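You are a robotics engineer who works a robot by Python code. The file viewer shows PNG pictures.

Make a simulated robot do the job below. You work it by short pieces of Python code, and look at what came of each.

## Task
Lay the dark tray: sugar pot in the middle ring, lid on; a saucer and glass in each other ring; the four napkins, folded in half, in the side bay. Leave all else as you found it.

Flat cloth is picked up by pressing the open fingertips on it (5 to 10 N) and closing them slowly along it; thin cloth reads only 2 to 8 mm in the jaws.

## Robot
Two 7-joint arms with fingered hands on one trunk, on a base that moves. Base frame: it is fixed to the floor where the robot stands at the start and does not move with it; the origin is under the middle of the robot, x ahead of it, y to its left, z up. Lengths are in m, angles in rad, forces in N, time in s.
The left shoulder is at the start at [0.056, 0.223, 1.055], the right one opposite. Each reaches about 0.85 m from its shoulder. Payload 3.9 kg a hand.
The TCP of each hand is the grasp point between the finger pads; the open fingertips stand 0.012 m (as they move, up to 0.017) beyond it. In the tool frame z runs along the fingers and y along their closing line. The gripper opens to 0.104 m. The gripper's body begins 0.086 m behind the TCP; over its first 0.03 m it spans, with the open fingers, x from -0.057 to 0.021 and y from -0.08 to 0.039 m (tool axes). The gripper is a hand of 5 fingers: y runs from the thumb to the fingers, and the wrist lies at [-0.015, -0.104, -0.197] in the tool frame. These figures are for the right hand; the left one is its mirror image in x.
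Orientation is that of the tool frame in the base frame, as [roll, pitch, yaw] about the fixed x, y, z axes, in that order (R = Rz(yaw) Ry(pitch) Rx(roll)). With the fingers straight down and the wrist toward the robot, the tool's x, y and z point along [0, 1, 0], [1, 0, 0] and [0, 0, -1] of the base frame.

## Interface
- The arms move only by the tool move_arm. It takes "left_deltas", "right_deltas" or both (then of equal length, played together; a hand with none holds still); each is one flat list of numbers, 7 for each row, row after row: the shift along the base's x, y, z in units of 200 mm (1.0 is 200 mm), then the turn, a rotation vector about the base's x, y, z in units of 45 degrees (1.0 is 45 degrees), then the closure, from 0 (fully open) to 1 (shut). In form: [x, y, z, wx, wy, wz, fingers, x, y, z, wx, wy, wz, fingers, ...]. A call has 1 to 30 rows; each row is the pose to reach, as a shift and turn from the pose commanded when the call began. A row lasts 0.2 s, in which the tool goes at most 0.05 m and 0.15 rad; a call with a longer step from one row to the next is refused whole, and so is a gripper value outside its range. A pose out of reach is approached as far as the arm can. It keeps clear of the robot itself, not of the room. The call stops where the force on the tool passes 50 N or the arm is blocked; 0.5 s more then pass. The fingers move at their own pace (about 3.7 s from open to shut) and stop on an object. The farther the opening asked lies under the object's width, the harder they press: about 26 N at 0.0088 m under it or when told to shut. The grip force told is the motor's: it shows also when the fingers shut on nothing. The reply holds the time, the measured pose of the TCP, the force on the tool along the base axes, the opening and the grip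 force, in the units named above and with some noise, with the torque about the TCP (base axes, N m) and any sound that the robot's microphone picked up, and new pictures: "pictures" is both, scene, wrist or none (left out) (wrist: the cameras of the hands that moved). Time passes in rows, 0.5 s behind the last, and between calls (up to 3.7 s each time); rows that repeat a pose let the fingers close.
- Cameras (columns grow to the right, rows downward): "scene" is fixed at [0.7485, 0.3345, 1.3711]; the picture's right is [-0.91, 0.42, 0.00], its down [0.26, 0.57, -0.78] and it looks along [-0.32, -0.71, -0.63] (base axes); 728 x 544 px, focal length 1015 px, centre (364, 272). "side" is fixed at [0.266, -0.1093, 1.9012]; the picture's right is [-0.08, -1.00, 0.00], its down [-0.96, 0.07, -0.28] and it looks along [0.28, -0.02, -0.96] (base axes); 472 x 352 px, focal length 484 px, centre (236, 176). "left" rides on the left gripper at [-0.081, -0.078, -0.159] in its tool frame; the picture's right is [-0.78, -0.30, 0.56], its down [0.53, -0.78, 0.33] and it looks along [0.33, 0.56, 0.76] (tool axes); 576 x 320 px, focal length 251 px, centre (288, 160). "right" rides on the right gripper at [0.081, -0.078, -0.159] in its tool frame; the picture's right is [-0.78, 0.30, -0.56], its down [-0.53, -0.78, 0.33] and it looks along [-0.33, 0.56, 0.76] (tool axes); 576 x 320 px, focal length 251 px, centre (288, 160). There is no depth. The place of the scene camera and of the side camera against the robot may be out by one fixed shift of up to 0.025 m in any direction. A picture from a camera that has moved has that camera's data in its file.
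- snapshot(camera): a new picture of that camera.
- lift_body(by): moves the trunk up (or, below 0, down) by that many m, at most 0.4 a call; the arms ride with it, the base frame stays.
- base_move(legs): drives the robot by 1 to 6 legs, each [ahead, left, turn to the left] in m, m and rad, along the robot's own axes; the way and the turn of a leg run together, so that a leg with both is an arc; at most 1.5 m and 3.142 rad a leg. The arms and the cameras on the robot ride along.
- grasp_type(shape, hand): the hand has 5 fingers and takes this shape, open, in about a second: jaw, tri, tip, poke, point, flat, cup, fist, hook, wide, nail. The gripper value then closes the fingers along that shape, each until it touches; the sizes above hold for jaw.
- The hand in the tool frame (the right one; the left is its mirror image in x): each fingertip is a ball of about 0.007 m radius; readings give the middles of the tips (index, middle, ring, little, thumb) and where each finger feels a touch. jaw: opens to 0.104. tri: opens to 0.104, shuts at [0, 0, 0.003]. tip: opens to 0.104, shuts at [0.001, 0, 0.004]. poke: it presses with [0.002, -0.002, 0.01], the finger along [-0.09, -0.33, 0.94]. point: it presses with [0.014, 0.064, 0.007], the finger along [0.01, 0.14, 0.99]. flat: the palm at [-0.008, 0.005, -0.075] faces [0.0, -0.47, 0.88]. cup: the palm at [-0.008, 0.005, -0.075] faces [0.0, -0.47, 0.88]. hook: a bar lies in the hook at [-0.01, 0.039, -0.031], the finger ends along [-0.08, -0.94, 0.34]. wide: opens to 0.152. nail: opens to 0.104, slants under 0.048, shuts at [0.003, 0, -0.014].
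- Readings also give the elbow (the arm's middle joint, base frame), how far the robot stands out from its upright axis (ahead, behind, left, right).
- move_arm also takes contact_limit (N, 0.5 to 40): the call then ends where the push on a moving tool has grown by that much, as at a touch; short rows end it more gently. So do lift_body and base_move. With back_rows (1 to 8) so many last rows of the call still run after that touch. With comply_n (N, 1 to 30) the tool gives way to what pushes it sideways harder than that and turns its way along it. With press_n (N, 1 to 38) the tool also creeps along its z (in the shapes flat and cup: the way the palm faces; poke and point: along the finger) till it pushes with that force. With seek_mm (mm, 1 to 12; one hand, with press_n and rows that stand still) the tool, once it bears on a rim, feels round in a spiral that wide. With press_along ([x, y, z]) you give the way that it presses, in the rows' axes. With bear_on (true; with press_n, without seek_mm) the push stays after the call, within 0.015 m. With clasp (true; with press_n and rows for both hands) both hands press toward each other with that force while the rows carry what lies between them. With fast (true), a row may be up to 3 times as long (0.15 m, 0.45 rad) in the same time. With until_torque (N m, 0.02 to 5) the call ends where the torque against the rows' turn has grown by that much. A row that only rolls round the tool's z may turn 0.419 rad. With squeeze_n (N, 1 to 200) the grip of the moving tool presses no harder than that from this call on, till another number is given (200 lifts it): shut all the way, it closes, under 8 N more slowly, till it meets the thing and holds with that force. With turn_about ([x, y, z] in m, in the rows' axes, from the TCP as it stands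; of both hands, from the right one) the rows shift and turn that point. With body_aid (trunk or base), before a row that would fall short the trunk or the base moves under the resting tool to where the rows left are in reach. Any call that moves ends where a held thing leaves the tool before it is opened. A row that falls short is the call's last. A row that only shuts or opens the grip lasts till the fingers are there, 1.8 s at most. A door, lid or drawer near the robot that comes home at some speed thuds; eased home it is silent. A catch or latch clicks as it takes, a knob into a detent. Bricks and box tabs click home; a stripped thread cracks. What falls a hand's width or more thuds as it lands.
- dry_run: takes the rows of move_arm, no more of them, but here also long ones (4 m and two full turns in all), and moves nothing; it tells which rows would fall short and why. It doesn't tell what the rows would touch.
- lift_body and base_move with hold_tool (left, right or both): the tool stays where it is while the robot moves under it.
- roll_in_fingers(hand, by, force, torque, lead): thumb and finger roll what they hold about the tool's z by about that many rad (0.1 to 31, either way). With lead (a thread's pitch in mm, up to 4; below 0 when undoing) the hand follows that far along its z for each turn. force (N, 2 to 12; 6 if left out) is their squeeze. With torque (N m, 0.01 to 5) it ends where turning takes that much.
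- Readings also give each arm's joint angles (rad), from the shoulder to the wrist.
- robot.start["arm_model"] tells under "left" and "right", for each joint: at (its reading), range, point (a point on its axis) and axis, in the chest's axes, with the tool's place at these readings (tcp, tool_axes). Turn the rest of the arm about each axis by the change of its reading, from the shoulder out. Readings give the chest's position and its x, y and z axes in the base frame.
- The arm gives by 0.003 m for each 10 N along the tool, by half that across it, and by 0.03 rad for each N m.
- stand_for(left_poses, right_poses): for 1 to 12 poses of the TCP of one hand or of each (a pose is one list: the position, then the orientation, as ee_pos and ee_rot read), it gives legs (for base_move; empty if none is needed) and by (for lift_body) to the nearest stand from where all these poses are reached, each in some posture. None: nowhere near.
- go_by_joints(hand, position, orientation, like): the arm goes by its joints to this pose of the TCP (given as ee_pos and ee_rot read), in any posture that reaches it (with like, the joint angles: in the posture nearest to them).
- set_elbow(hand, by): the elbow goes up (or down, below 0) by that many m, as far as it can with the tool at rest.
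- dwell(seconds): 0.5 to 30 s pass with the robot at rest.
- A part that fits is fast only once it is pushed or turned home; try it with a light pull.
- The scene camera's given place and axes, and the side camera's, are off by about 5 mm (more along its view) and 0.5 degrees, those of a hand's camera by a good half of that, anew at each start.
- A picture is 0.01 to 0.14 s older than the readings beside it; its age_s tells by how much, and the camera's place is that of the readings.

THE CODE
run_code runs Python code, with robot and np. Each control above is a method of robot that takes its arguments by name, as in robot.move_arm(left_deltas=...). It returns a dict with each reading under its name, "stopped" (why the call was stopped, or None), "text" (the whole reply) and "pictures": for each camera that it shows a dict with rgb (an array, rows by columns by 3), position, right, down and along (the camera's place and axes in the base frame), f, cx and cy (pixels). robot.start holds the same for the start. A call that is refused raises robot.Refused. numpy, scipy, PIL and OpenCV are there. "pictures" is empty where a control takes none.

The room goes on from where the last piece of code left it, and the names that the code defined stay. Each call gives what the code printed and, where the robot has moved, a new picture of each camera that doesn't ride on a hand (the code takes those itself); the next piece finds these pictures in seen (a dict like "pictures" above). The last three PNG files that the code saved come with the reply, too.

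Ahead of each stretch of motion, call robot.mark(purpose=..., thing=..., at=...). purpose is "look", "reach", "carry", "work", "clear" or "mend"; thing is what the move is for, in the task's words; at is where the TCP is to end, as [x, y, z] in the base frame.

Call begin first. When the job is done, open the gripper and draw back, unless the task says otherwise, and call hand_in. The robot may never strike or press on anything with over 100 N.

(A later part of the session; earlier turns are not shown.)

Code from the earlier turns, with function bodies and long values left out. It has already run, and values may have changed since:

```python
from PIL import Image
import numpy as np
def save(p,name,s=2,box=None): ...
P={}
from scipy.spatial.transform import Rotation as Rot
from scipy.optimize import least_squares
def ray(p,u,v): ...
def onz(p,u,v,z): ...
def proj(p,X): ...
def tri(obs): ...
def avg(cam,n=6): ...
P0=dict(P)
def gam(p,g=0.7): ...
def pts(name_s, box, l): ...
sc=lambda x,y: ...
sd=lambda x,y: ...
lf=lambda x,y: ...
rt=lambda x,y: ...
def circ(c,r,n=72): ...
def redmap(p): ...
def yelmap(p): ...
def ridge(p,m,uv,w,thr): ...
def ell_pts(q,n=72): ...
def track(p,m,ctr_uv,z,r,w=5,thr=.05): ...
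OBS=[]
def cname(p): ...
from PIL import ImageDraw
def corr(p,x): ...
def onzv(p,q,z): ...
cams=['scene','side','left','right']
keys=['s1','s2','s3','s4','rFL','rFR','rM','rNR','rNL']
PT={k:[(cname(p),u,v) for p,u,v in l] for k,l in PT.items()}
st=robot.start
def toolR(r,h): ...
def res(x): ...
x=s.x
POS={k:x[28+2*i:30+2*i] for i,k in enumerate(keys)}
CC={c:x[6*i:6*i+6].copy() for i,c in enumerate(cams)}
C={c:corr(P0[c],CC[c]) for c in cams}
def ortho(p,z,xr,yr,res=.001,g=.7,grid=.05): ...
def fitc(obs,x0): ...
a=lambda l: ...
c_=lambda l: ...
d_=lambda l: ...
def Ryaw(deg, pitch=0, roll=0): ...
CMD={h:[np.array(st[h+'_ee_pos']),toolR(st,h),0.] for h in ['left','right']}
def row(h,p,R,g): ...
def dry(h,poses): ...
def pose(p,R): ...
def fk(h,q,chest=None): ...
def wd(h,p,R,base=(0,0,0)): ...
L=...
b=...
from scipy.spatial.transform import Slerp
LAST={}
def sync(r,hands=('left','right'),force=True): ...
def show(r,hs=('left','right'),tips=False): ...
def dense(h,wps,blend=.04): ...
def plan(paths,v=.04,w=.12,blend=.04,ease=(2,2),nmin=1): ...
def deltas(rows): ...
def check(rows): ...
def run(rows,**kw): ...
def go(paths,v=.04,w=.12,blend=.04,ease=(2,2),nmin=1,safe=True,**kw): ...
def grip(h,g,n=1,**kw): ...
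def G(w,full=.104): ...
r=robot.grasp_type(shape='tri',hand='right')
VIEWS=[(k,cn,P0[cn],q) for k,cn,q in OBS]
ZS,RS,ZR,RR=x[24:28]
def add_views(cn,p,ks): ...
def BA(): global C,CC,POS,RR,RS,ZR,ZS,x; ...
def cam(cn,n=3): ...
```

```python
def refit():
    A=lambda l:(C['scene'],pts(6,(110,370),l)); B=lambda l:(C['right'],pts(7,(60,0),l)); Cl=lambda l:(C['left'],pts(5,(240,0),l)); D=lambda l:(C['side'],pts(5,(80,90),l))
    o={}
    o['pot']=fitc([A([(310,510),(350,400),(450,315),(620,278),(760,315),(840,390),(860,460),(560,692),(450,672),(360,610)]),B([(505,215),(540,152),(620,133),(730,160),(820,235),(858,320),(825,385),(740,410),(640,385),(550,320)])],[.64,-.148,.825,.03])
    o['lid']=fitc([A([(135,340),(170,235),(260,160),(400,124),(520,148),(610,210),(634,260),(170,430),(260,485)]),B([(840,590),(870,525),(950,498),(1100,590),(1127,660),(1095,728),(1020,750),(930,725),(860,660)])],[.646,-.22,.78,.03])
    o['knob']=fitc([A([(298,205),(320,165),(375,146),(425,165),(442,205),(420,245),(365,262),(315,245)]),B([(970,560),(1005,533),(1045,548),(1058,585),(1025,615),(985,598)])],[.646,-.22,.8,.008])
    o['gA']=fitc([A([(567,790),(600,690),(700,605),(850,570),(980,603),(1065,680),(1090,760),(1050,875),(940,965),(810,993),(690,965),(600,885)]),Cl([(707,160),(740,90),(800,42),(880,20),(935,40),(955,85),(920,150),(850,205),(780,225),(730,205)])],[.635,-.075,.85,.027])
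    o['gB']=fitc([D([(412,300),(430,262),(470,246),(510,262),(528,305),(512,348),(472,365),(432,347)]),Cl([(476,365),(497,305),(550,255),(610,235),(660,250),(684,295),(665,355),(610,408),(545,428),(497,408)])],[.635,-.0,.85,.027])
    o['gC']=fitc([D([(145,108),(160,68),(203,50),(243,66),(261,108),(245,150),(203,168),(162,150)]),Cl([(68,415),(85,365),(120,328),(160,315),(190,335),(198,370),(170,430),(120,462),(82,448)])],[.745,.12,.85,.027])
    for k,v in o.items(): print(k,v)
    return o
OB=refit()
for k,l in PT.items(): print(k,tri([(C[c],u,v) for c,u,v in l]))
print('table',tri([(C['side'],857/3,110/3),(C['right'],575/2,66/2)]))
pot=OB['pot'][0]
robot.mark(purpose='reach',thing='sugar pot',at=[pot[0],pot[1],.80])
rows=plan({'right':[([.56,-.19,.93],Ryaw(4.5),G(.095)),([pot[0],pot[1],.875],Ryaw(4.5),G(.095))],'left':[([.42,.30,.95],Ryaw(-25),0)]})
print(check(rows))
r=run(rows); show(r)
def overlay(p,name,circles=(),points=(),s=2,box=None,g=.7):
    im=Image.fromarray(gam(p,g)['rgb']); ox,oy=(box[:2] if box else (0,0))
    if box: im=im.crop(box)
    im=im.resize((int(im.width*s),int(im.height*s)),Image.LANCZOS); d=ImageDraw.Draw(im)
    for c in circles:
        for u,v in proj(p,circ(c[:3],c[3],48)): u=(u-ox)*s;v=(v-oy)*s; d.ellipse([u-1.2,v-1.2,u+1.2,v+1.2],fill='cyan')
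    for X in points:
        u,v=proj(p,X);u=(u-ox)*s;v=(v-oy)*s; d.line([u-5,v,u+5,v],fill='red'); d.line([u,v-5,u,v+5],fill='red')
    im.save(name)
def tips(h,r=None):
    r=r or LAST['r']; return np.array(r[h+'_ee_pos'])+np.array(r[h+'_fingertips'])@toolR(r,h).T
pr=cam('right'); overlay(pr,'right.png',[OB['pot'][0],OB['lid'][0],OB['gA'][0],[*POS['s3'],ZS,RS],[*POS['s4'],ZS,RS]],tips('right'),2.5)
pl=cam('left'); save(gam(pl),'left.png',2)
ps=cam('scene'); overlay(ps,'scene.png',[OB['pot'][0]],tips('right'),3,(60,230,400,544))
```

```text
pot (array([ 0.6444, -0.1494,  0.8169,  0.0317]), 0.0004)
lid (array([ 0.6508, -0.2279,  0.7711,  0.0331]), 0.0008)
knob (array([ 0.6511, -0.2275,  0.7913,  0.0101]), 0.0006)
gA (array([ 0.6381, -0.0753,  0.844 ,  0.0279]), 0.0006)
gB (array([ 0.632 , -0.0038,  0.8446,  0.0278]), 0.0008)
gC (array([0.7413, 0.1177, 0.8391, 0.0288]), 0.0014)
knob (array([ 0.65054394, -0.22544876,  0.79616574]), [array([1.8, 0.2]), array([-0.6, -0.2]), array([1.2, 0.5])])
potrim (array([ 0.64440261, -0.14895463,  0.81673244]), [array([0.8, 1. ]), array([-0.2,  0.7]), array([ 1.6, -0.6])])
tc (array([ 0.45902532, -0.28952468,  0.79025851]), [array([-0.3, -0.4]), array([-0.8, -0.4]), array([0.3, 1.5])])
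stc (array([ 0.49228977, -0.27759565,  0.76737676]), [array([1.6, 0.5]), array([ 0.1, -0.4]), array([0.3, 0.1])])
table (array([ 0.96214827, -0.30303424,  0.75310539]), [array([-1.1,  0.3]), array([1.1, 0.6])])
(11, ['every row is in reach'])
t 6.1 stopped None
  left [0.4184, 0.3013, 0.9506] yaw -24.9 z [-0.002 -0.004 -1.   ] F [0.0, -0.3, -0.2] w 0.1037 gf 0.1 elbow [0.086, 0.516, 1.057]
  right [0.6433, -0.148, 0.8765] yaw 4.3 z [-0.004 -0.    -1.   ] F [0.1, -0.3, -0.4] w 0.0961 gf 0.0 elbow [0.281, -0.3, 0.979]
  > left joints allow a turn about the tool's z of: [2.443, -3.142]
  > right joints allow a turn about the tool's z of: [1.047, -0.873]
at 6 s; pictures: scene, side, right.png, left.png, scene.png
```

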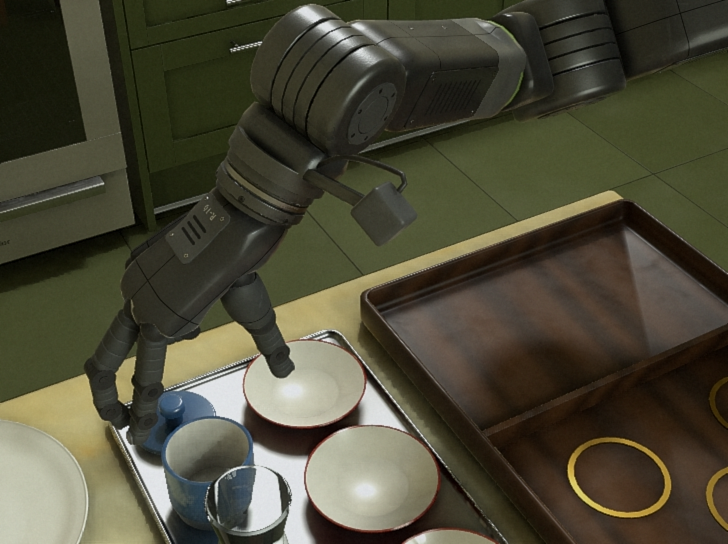

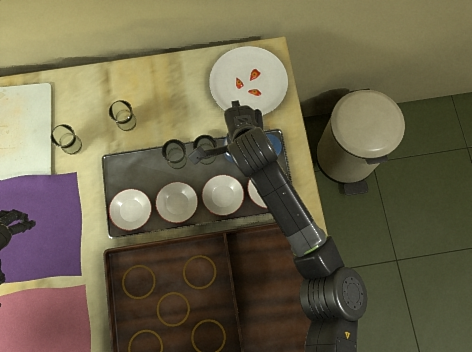

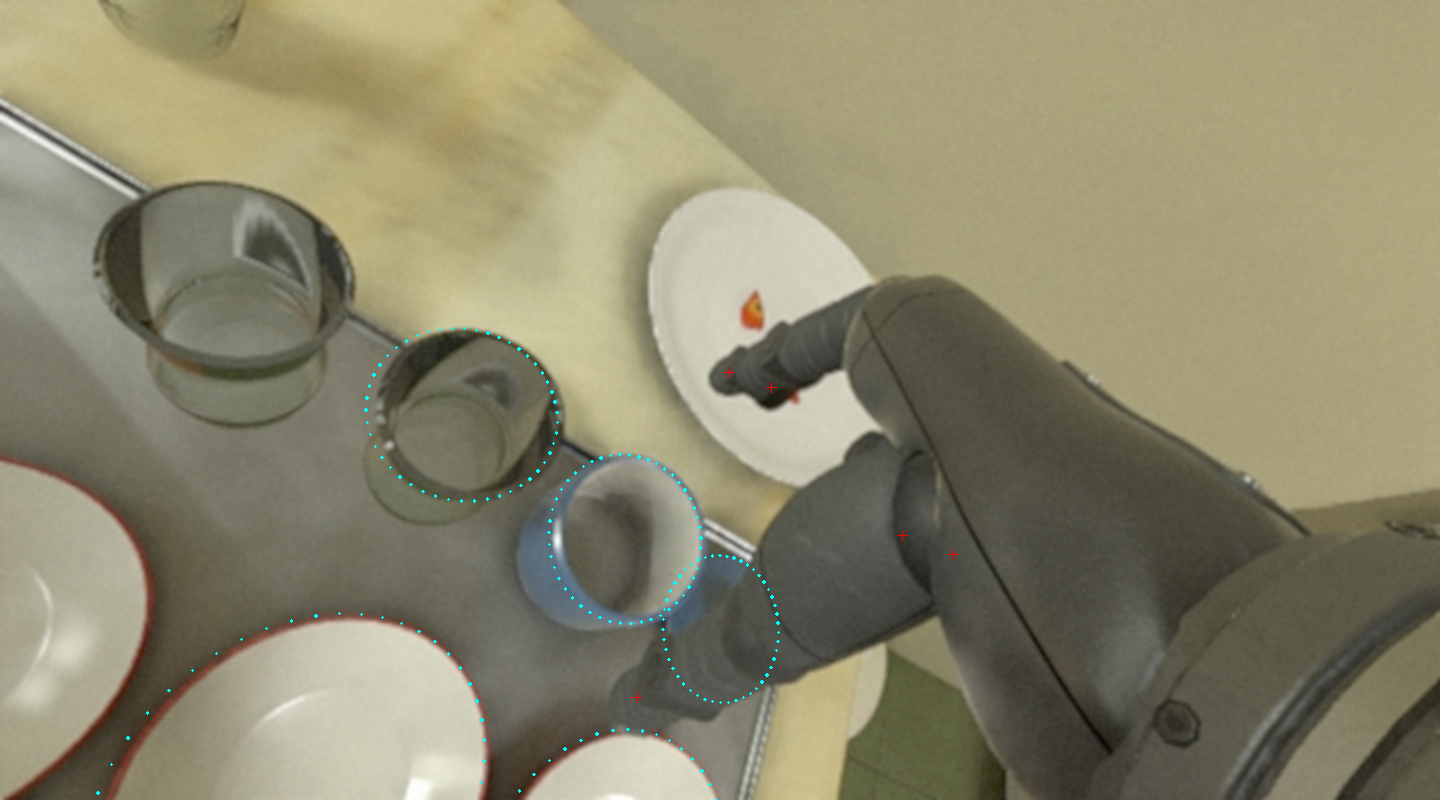

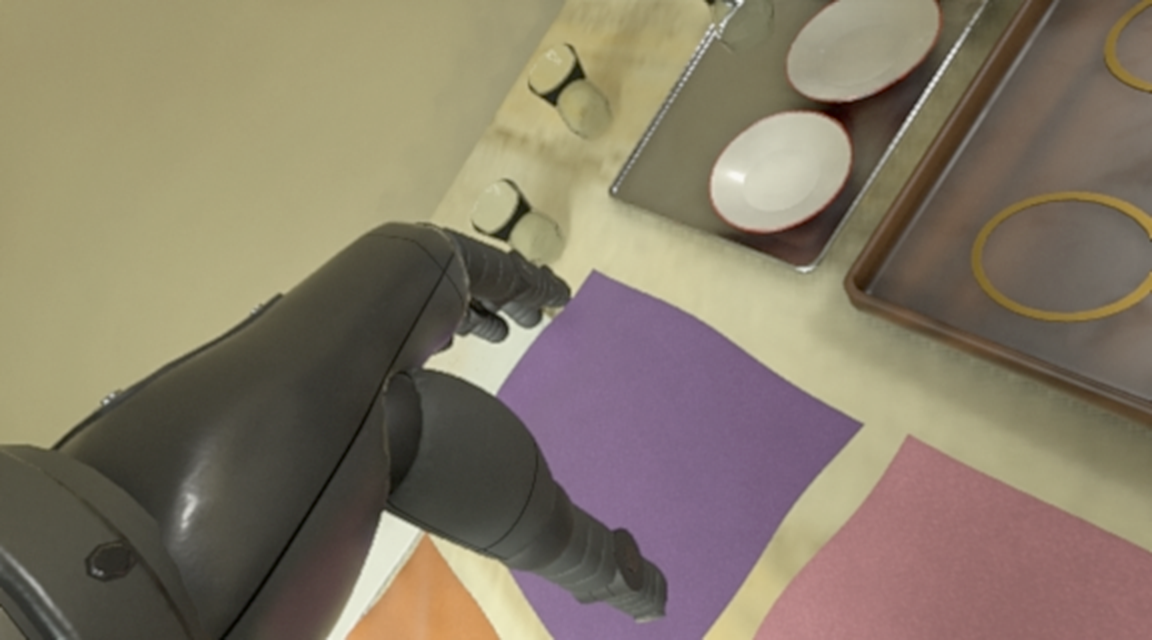

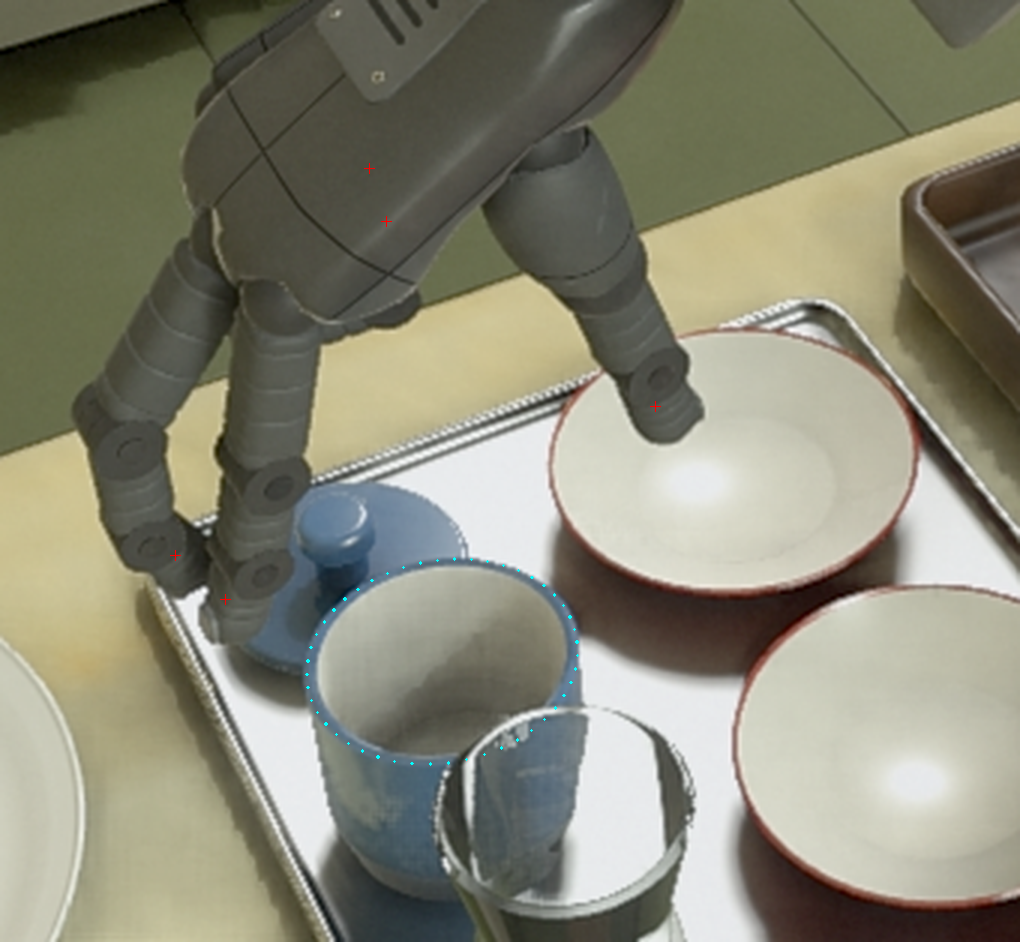

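```python
add_views('right',avg('right',3),['s2','s3','s4']); add_views('left',avg('left',3),['s1','s2','rFL','rFR']); BA(); OB=refit()
pr=cam('right'); E=lambda l,s=2.5:[(u/s,v/s) for u,v in l]
A_=lambda l:(C['scene'],pts(6,(110,370),l))
print('gA',fitc([A_([(567,790),(600,690),(700,605),(850,570),(980,603),(1065,680),(1090,760),(1050,875),(940,965),(810,993),(690,965),(600,885)]),(pr,E([(374,415),(395,355),(465,328),(535,355),(565,420),(540,478),(470,501),(400,475)]))],[.635,-.075,.85,.027]))
pot=OB['pot'][0]
robot.mark(purpose='reach',thing='sugar pot',at=[pot[0],pot[1],.800])
r=go({'right':[([pot[0],pot[1],pot[2]-.017],Ryaw(4.5),G(.088))]},v=.025); show(r,['right'])
r=grip('right',G(.05),2,squeeze_n=9); show(r,['right'],True)
pr=cam('right'); overlay(pr,'right.png',[OB['pot'][0]],tips('right'),4,(150,80,400,320))
ps=cam('scene'); overlay(ps,'scene.png',[OB['pot'][0]],tips('right'),3,(60,230,400,544))
```

```text
right s3 37 rms 0.0015
left s1 72 rms 0.0006
left s2 46 rms 0.0019
left rFL 57 rms 0.0007
[[ 0.0031  0.0032  0.0059 -0.0024 -0.0008 -0.0054]
 [ 0.0045 -0.0026  0.0059 -0.0088  0.0038  0.0017]
 [-0.0011 -0.0012  0.0064 -0.0039  0.0041 -0.0045]
 [ 0.0002 -0.0009 -0.0006 -0.006  -0.0046 -0.0039]] [0.7798 0.0508 0.7673 0.0356] {'s1': [0.5191, 0.1117], 's2': [0.5278, 0.0019], 's3': [0.5367, -0.1081], 's4': [0.5457, -0.2178], 'rFL': [0.3514, 0.0983], 'rFR': [0.3625, -0.0413], 'rM': [0.2852, 0.0228], 'rNR': [0.2192, -0.0527], 'rNL': [0.2081, 0.087]}
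pot (array([ 0.6457, -0.1492,  0.8168,  0.0316]), 0.0004)
lid (array([ 0.6521, -0.2276,  0.7711,  0.0331]), 0.0007)
knob (array([ 0.6524, -0.2272,  0.7913,  0.0101]), 0.0006)
gA (array([ 0.6396, -0.0752,  0.844 ,  0.0278]), 0.0006)
gB (array([ 0.6334, -0.0038,  0.8445,  0.0278]), 0.0008)
gC (array([0.7425, 0.1175, 0.8391, 0.0288]), 0.0014)
gA (array([ 0.6398, -0.0748,  0.8443,  0.028 ]), 0.0006)
t 7.7 stopped None
  right [0.6445, -0.1485, 0.8008] yaw 4.3 z [-0.006 -0.    -1.   ] F [0.3, -0.1, -0.5] w 0.0885 gf 0.0 elbow [0.271, -0.301, 0.947]
  > right joints allow a turn about the tool's z of: [1.047, -0.873]
t 9.4 stopped None
  right [0.6447, -0.1484, 0.8012] yaw 4.3 z [-0.004 -0.    -1.   ] F [0.3, 0.2, -0.3] w 0.0574 gf 9.2 elbow [0.271, -0.301, 0.947]
   tips [[0.0081, 0.0357, 0.0043], [-0.009, 0.036, 0.0039], [-0.0255, -0.0073, -0.0609], [-0.036, -0.0075, -0.0673], [0.0008, -0.036, 0.0026]]
  > left_mean force: [0.07, -0.32, -0.25]
  > right_mean force: [0.27, 0.01, -0.32]
  > right_touch: [[0.0055, 0.0313, 0.0042], [-0.0088, 0.0316, 0.0036], -, -, [0.0, -0.0311, 0.003]]
  > right joints allow a turn about the tool's z of: [1.047, -0.873]
at 9 s; pictures: scene, side, right.png, scene.png
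```

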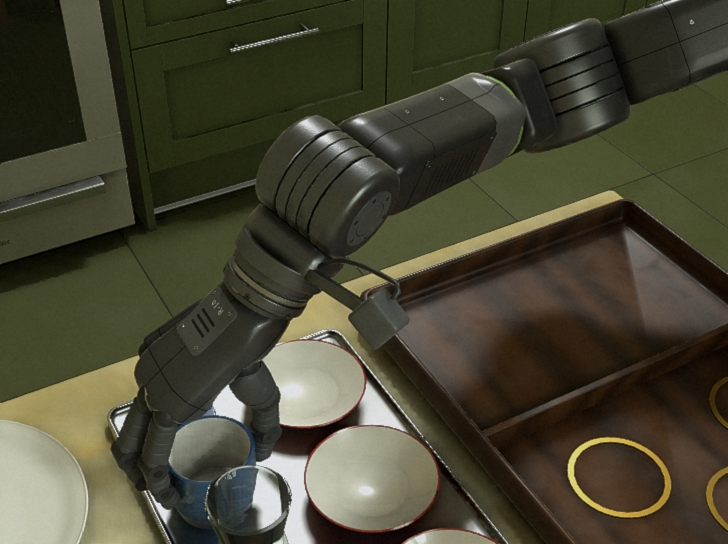

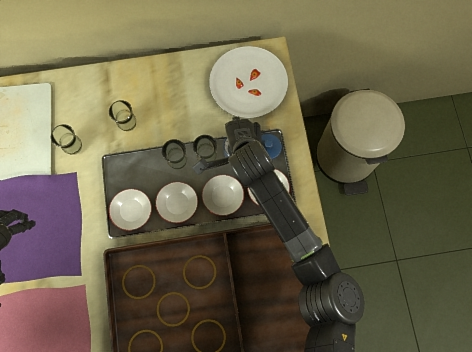

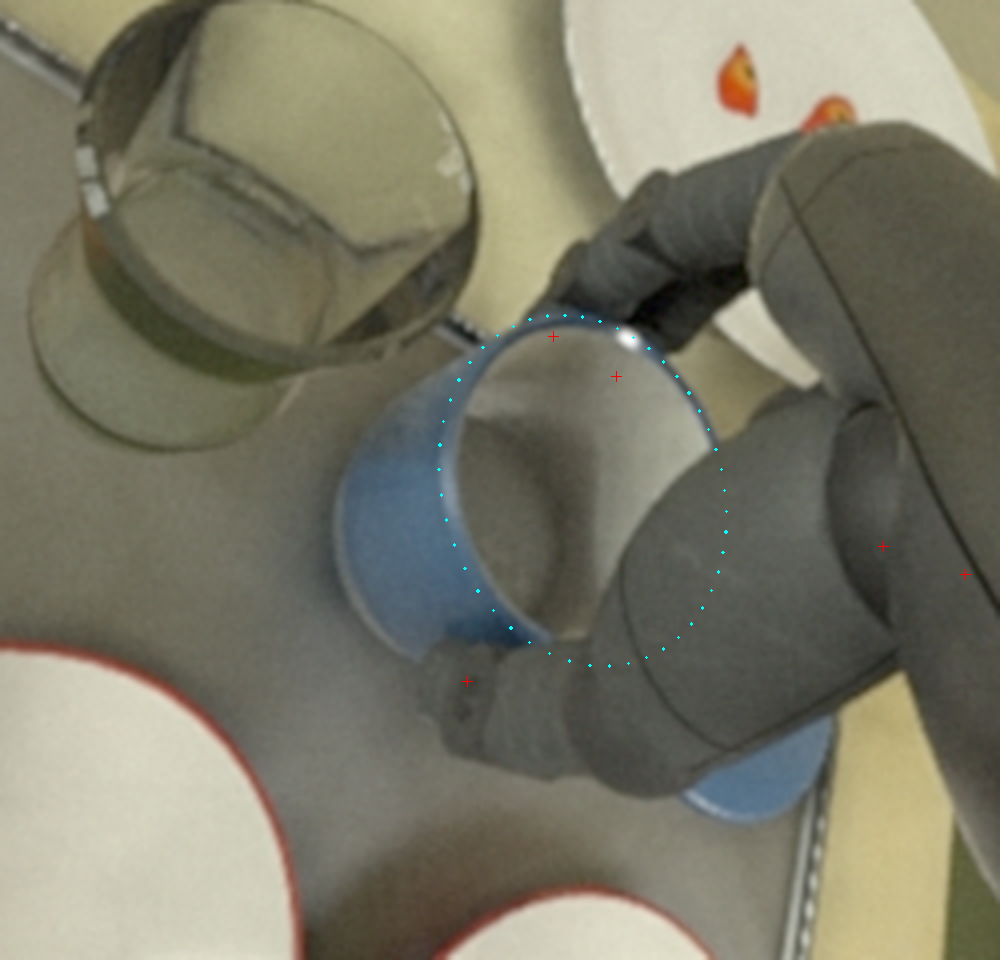

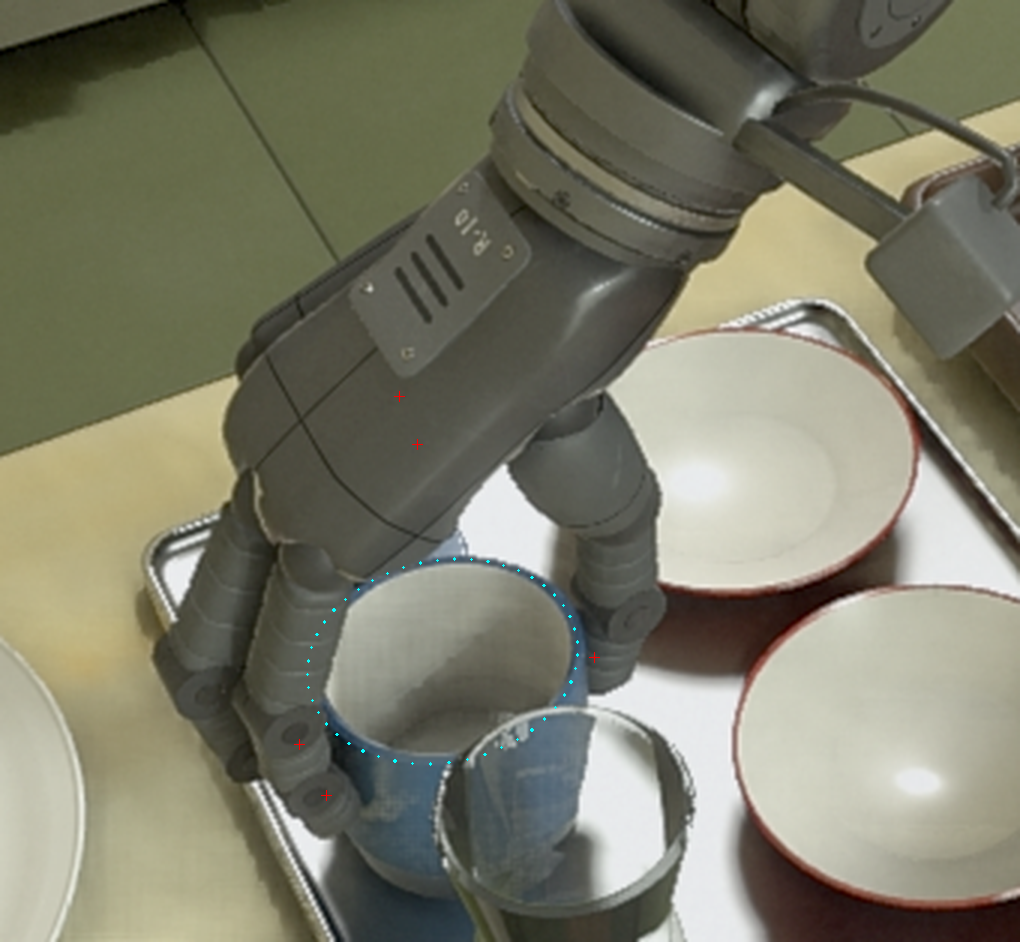

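```python
M=POS['rM']
robot.mark(purpose='carry',thing='sugar pot',at=[M[0],M[1],.811])
p=CMD['right'][0]
r=go({'right':[([p[0],p[1],.875],None,None),([.50,-.12,.88],Ryaw(18),None),([M[0],M[1],.875],Ryaw(50),None),([M[0],M[1],.822],None,None)]},blend=.05,ease=(3,3)); show(r,['right'])
pr=cam('right'); z=r['right_ee_pos'][2]
overlay(pr,'right.png',[[*M,z+.016,.0316]]+[[*POS[k],ZR,RR] for k in keys[4:]],tips('right'),2.5)
```

```text
t 13.0 stopped None
  right [0.2836, 0.0239, 0.8234] yaw 50.0 z [-0.004 -0.001 -1.   ] F [0.4, -0.2, -1.2] w 0.0574 gf 8.7 elbow [0.224, -0.333, 0.878]
  > right_touch: [[0.0062, 0.0304, 0.0032], [-0.009, 0.0321, 0.0038], -, -, [-0.0002, -0.0306, 0.0038]]
  > right joints allow a turn about the tool's z of: [1.92, -3.84]
at 13 s; pictures: scene, side, right.png
```

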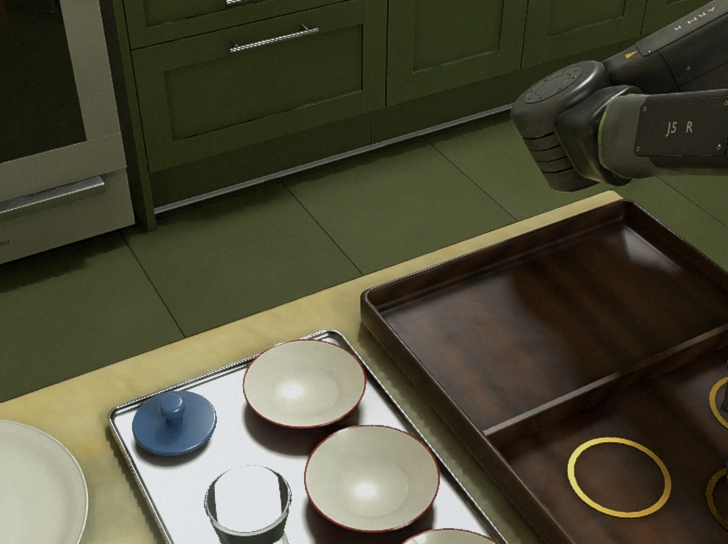

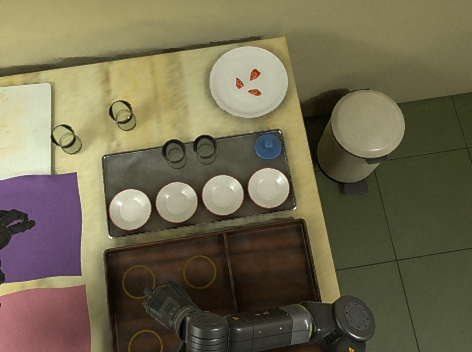

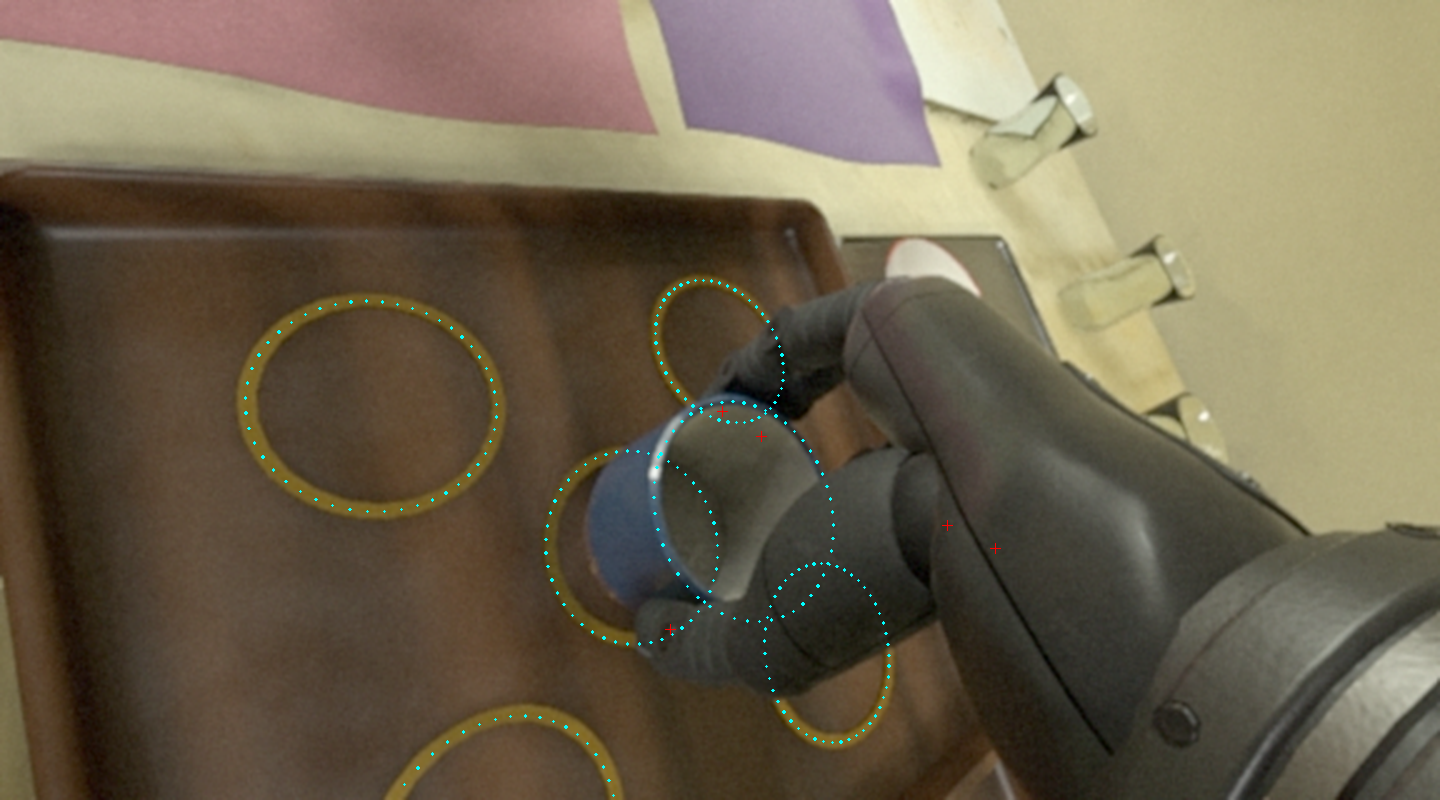

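```python
r=go({'right':[([M[0],M[1],.803],None,None)]},v=.005,ease=(0,0),contact_limit=2.5); show(r,['right'])
ZPOT=r['right_ee_pos'][2]
if r['stopped']:
    robot.mark(purpose='clear',thing='sugar pot',at=[M[0],M[1],.87])
    r=grip('right',G(.082),1); show(r,['right'])
    pr=cam('right'); overlay(pr,'right.png',[[*M,ZPOT+.0156,.0316]]+[[*POS[k],ZR,RR] for k in keys[4:]],tips('right'),4,(150,80,400,320))
```

```text
t 14.2 stopped None
  right [0.2834, 0.0232, 0.8049] yaw 50.0 z [-0.005 -0.003 -1.   ] F [0.3, -0.1, -1.5] w 0.0574 gf 9.0 elbow [0.216, -0.338, 0.869]
  > right_touch: [[0.0055, 0.0314, 0.0036], [-0.0091, 0.0313, 0.0034], -, -, [-0.0007, -0.0312, 0.0027]]
  > right joints allow a turn about the tool's z of: [0.698, -3.84]
at 14 s; pictures: scene, side
```

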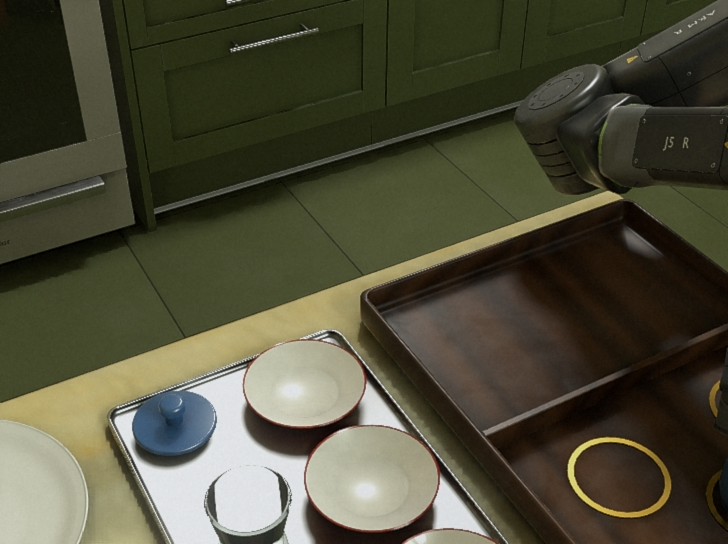

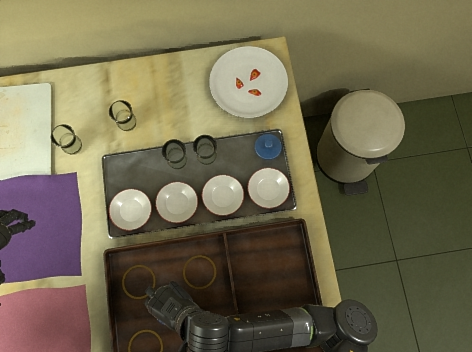

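```python
_run=run
def run(rows,**kw):
    r=_run(rows,**kw)
    for h in rows: CMD[h][0]=np.array(r[h+'_ee_pos'])
    return r
CMD['right'][0]=np.array(LAST['r']['right_ee_pos'])
r=go({'right':[([M[0],M[1],.795],None,None)]},v=.003,ease=(0,0),contact_limit=2.5); show(r,['right'])
ZPOT=r['right_ee_pos'][2]
if r['stopped']:
    robot.mark(purpose='clear',thing='sugar pot',at=[M[0],M[1],.87])
    r=grip('right',G(.082),1); show(r,['right'])
    pr=cam('right'); overlay(pr,'right.png',[[*M,ZPOT+.0156,.0316]]+[[*POS[k],ZR,RR] for k in keys[4:]],tips('right'),4,(150,80,400,320))
```

```text
t 15.3 stopped stopped in row 3 (right hand): the force on the tool changed by as much as was asked; the commanded pose now lies on the row's line, as far along as the tool got
  right [0.284, 0.0235, 0.8033] yaw 50.0 z [-0.004 -0.001 -1.   ] F [-0.1, -0.1, 0.0] w 0.0574 gf 8.8 elbow [0.215, -0.339, 0.868]
  > right_touch: [[0.0054, 0.0311, 0.0044], [-0.0098, 0.0315, 0.0043], -, -, [-0.0004, -0.0309, 0.0028]]
  > right joints allow a turn about the tool's z of: [0.698, -3.84]
  > stopped in row 3 (right hand): the force on the tool changed by as much as was asked; the commanded pose now lies on the row's line, as far along as the tool got
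t 16.8 stopped None
  right [0.284, 0.0235, 0.803] yaw 50.0 z [-0.004 -0.001 -1.   ] F [0.0, -0.1, -0.6] w 0.0832 gf 0.1 elbow [0.215, -0.339, 0.868]
  > left_mean force: [-0.21, -0.32, -0.38]
  > right_mean force: [0.0, -0.07, -0.33]
  > right joints allow a turn about the tool's z of: [0.698, -3.84]
at 17 s; pictures: scene, side, right.png
```

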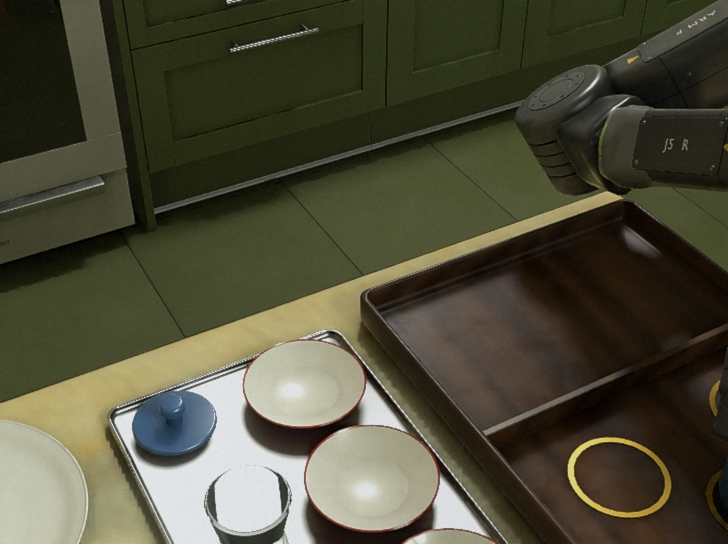

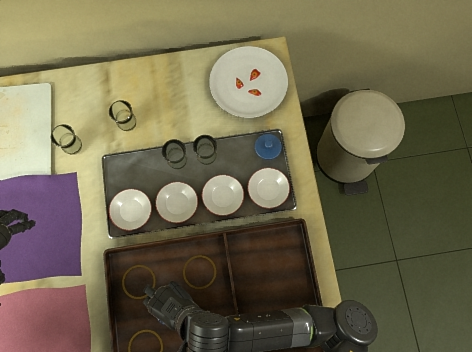

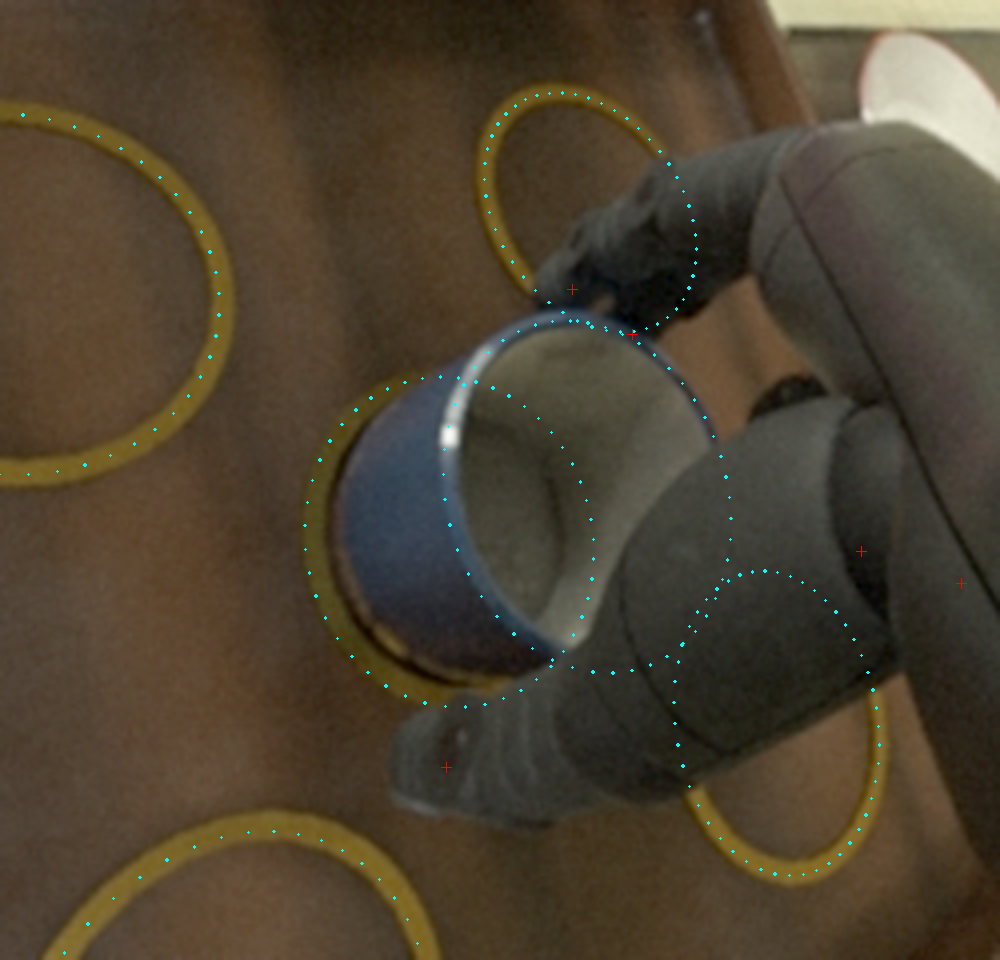

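```python
POTC=np.array([.2845,.0238]); 
kn=OB['knob'][0]
robot.mark(purpose='reach',thing='lid of the sugar pot',at=[kn[0],kn[1],.792])
p=CMD['right'][0]
r=go({'right':[([p[0],p[1],.865],None,None),([.45,-.13,.87],Ryaw(30),G(.06)),([kn[0],kn[1],.86],Ryaw(12),G(.044)),([kn[0],kn[1],.822],None,None)]},blend=.035); show(r,['right'],True)
pr=cam('right'); overlay(pr,'right.png',[OB['lid'][0],OB['knob'][0],OB['gA'][0]],tips('right'),5,(150,100,380,300))
ps=cam('scene'); overlay(ps,'scene.png',[OB['lid'][0],OB['knob'][0]],tips('right'),5,(80,300,280,500))
```

```text
t 20.5 stopped None
  right [0.6532, -0.2279, 0.8217] yaw 11.9 z [ 0.003 -0.005 -1.   ] F [0.1, -0.1, -0.4] w 0.0448 gf 0.0 elbow [0.263, -0.335, 0.957]
   tips [[0.0075, 0.0288, 0.0044], [-0.0082, 0.0289, 0.0043], [-0.0249, -0.0064, -0.0551], [-0.0358, -0.0081, -0.0623], [-0.0003, -0.0311, 0.0033]]
  > right joints allow a turn about the tool's z of: [1.222, -0.524]
at 20 s; pictures: scene, side, right.png, scene.png
```

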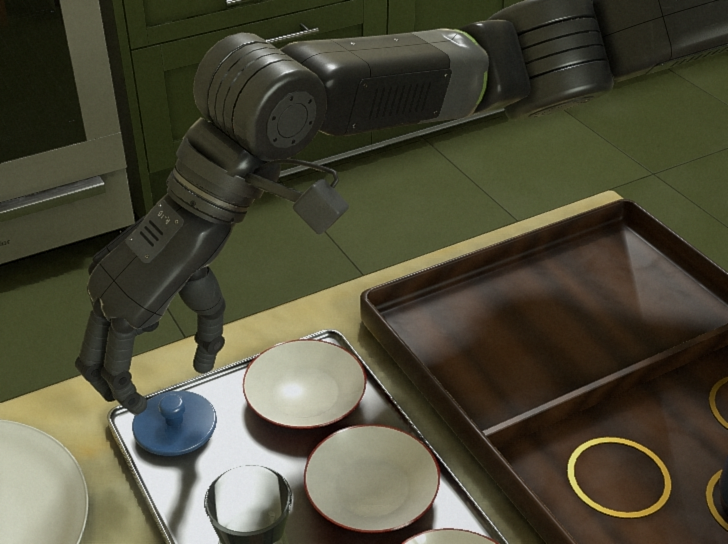

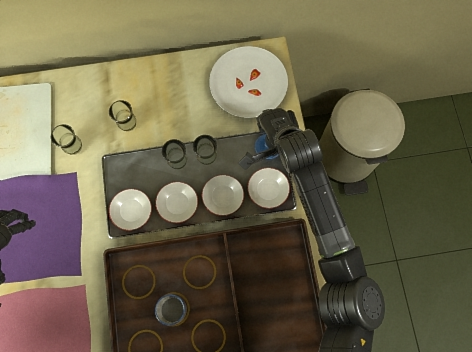

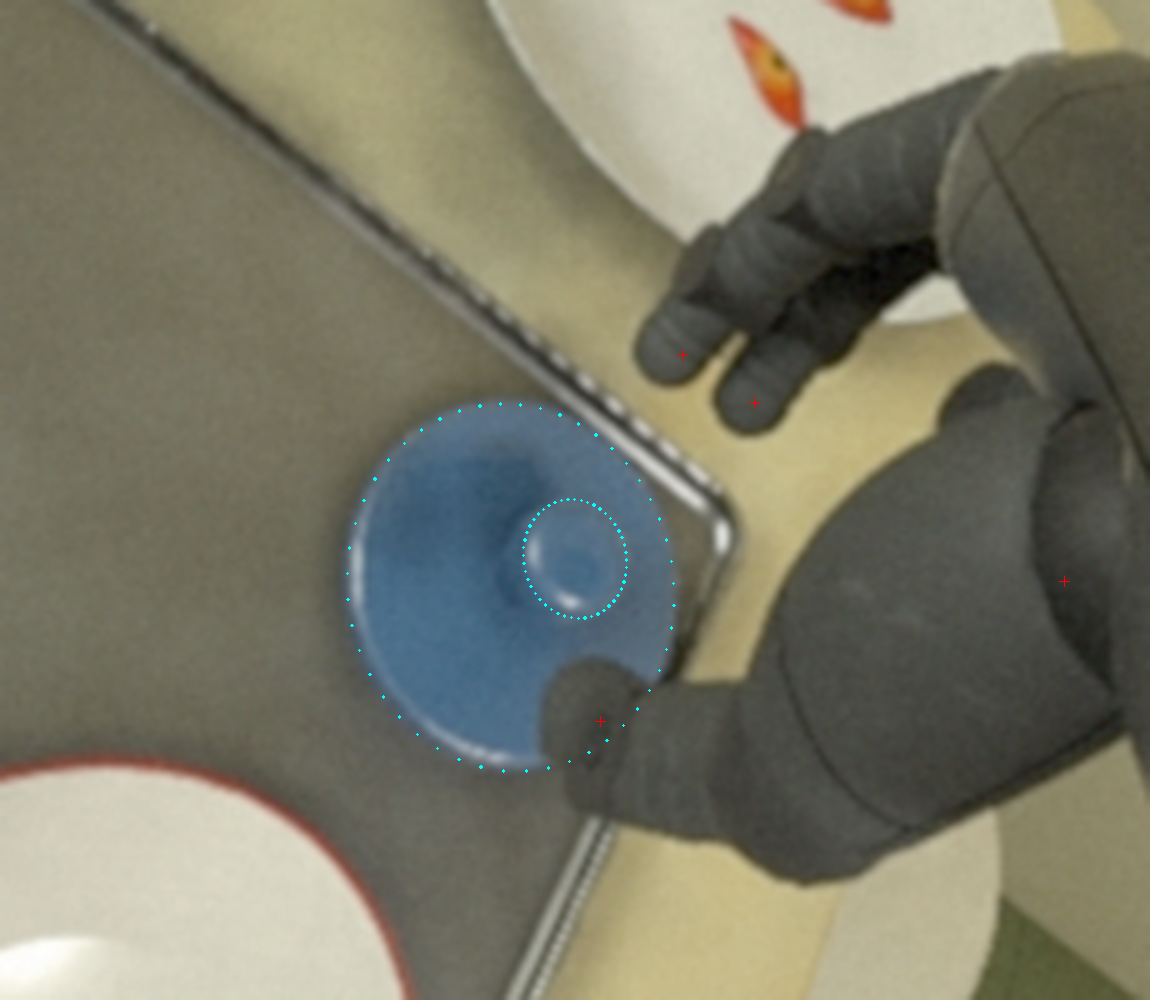

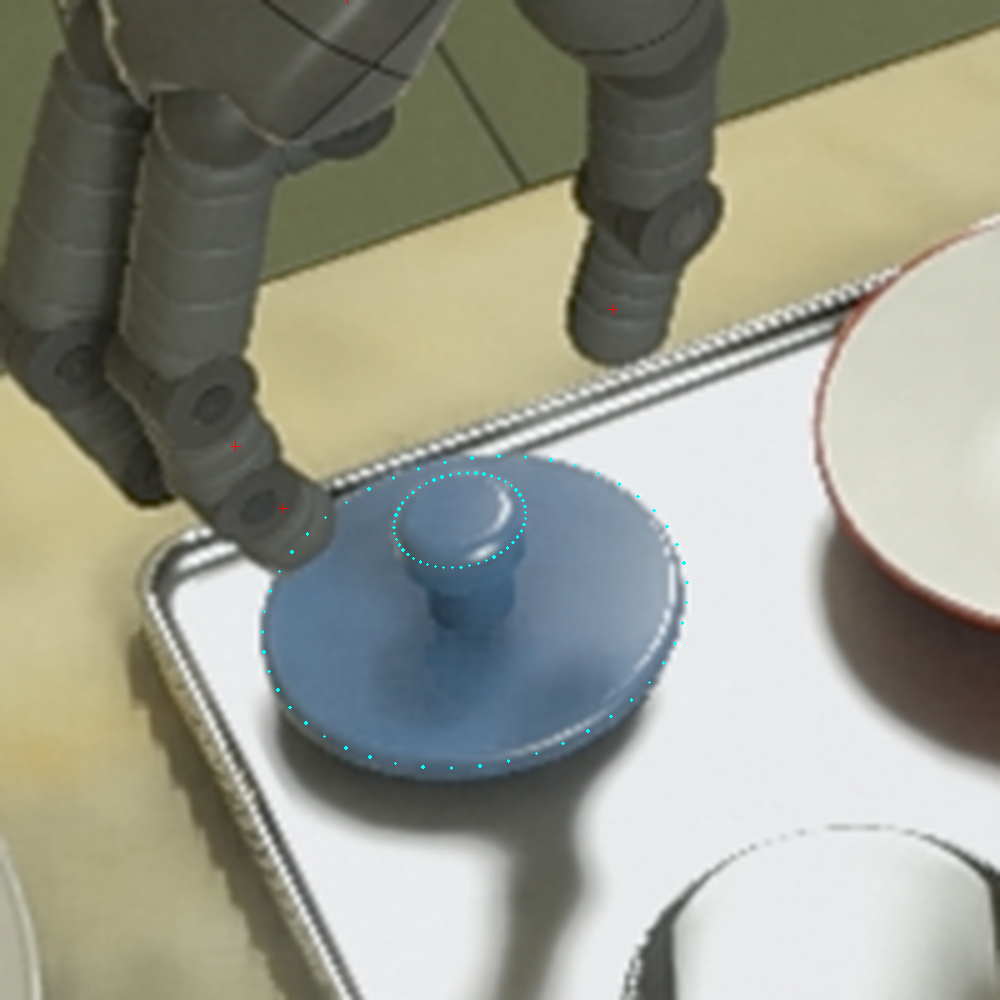

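```python
r=go({'right':[([kn[0]-.0005,kn[1],.7895],None,G(.036))]},v=.015,ease=(1,2)); show(r,['right'])
r=grip('right',G(.004),2,squeeze_n=8); show(r,['right'],True)
ZL=r['right_ee_pos'][2]
pr=cam('right'); overlay(pr,'right0.png',[OB['lid'][0],OB['knob'][0]],tips('right'),5,(150,100,380,300))
if r['right_grip_width']>.008:
    robot.mark(purpose='carry',thing='lid of the sugar pot',at=[POTC[0],POTC[1],.842])
    p=CMD['right'][0]
    r=go({'right':[([p[0],p[1],.865],None,None),([.50,-.15,.875],Ryaw(22),None),([*POTC,.885],Ryaw(50),None),([*POTC,.858],None,None)]},blend=.05,ease=(3,3)); show(r,['right'],True)
    pr=cam('right'); z=r['right_ee_pos'][2]
    overlay(pr,'right.png',[[*POTC,.819,.0316],[*POTC,z-(ZL-.7711),.0331]],tips('right'),5,(150,100,380,300))
```

```text
t 21.7 stopped None
  right [0.6515, -0.2267, 0.7898] yaw 11.9 z [ 0.003 -0.005 -1.   ] F [0.0, 0.0, 0.0] w 0.0353 gf 0.0 elbow [0.259, -0.337, 0.945]
  > right joints allow a turn about the tool's z of: [1.222, -0.524]
t 23.6 stopped None
  right [0.6514, -0.2266, 0.79] yaw 11.9 z [ 0.005 -0.004 -1.   ] F [0.4, 0.1, 0.5] w 0.0125 gf 6.0 elbow [0.259, -0.337, 0.945]
   tips [[0.0088, 0.0117, 0.0039], [-0.0083, 0.0137, 0.0038], [-0.0243, -0.0075, -0.0607], [-0.0362, -0.008, -0.067], [-0.0007, -0.016, 0.0028]]
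  > left_mean force: [-0.13, -0.4, -0.43]
  > right_mean force: [0.12, -0.04, 0.08]
  > right_touch: [[0.0051, 0.0084, 0.0024], [-0.0063, 0.0092, 0.0029], -, -, [0.0001, -0.0105, 0.0034]]
  > right joints allow a turn about the tool's z of: [1.222, -0.524]
t 27.4 stopped None
  right [0.2837, 0.0243, 0.8577] yaw 49.9 z [ 0.003 -0.002 -1.   ] F [0.3, -0.2, -0.9] w 0.0141 gf 6.9 elbow [0.239, -0.321, 0.893]
   tips [[0.0086, 0.0104, 0.0034], [-0.0081, 0.0121, 0.0039], [-0.0254, -0.0051, -0.0652], [-0.0367, -0.005, -0.0699], [-0.0007, -0.0162, 0.0029]]
  > right_touch: [[0.005, 0.0072, 0.0026], [-0.0059, 0.0082, 0.0024], -, -, [0.0006, -0.0097, 0.0027]]
  > right joints allow a turn about the tool's z of: [2.443, -3.84]
at 27 s; pictures: scene, side, right0.png, right.png
```

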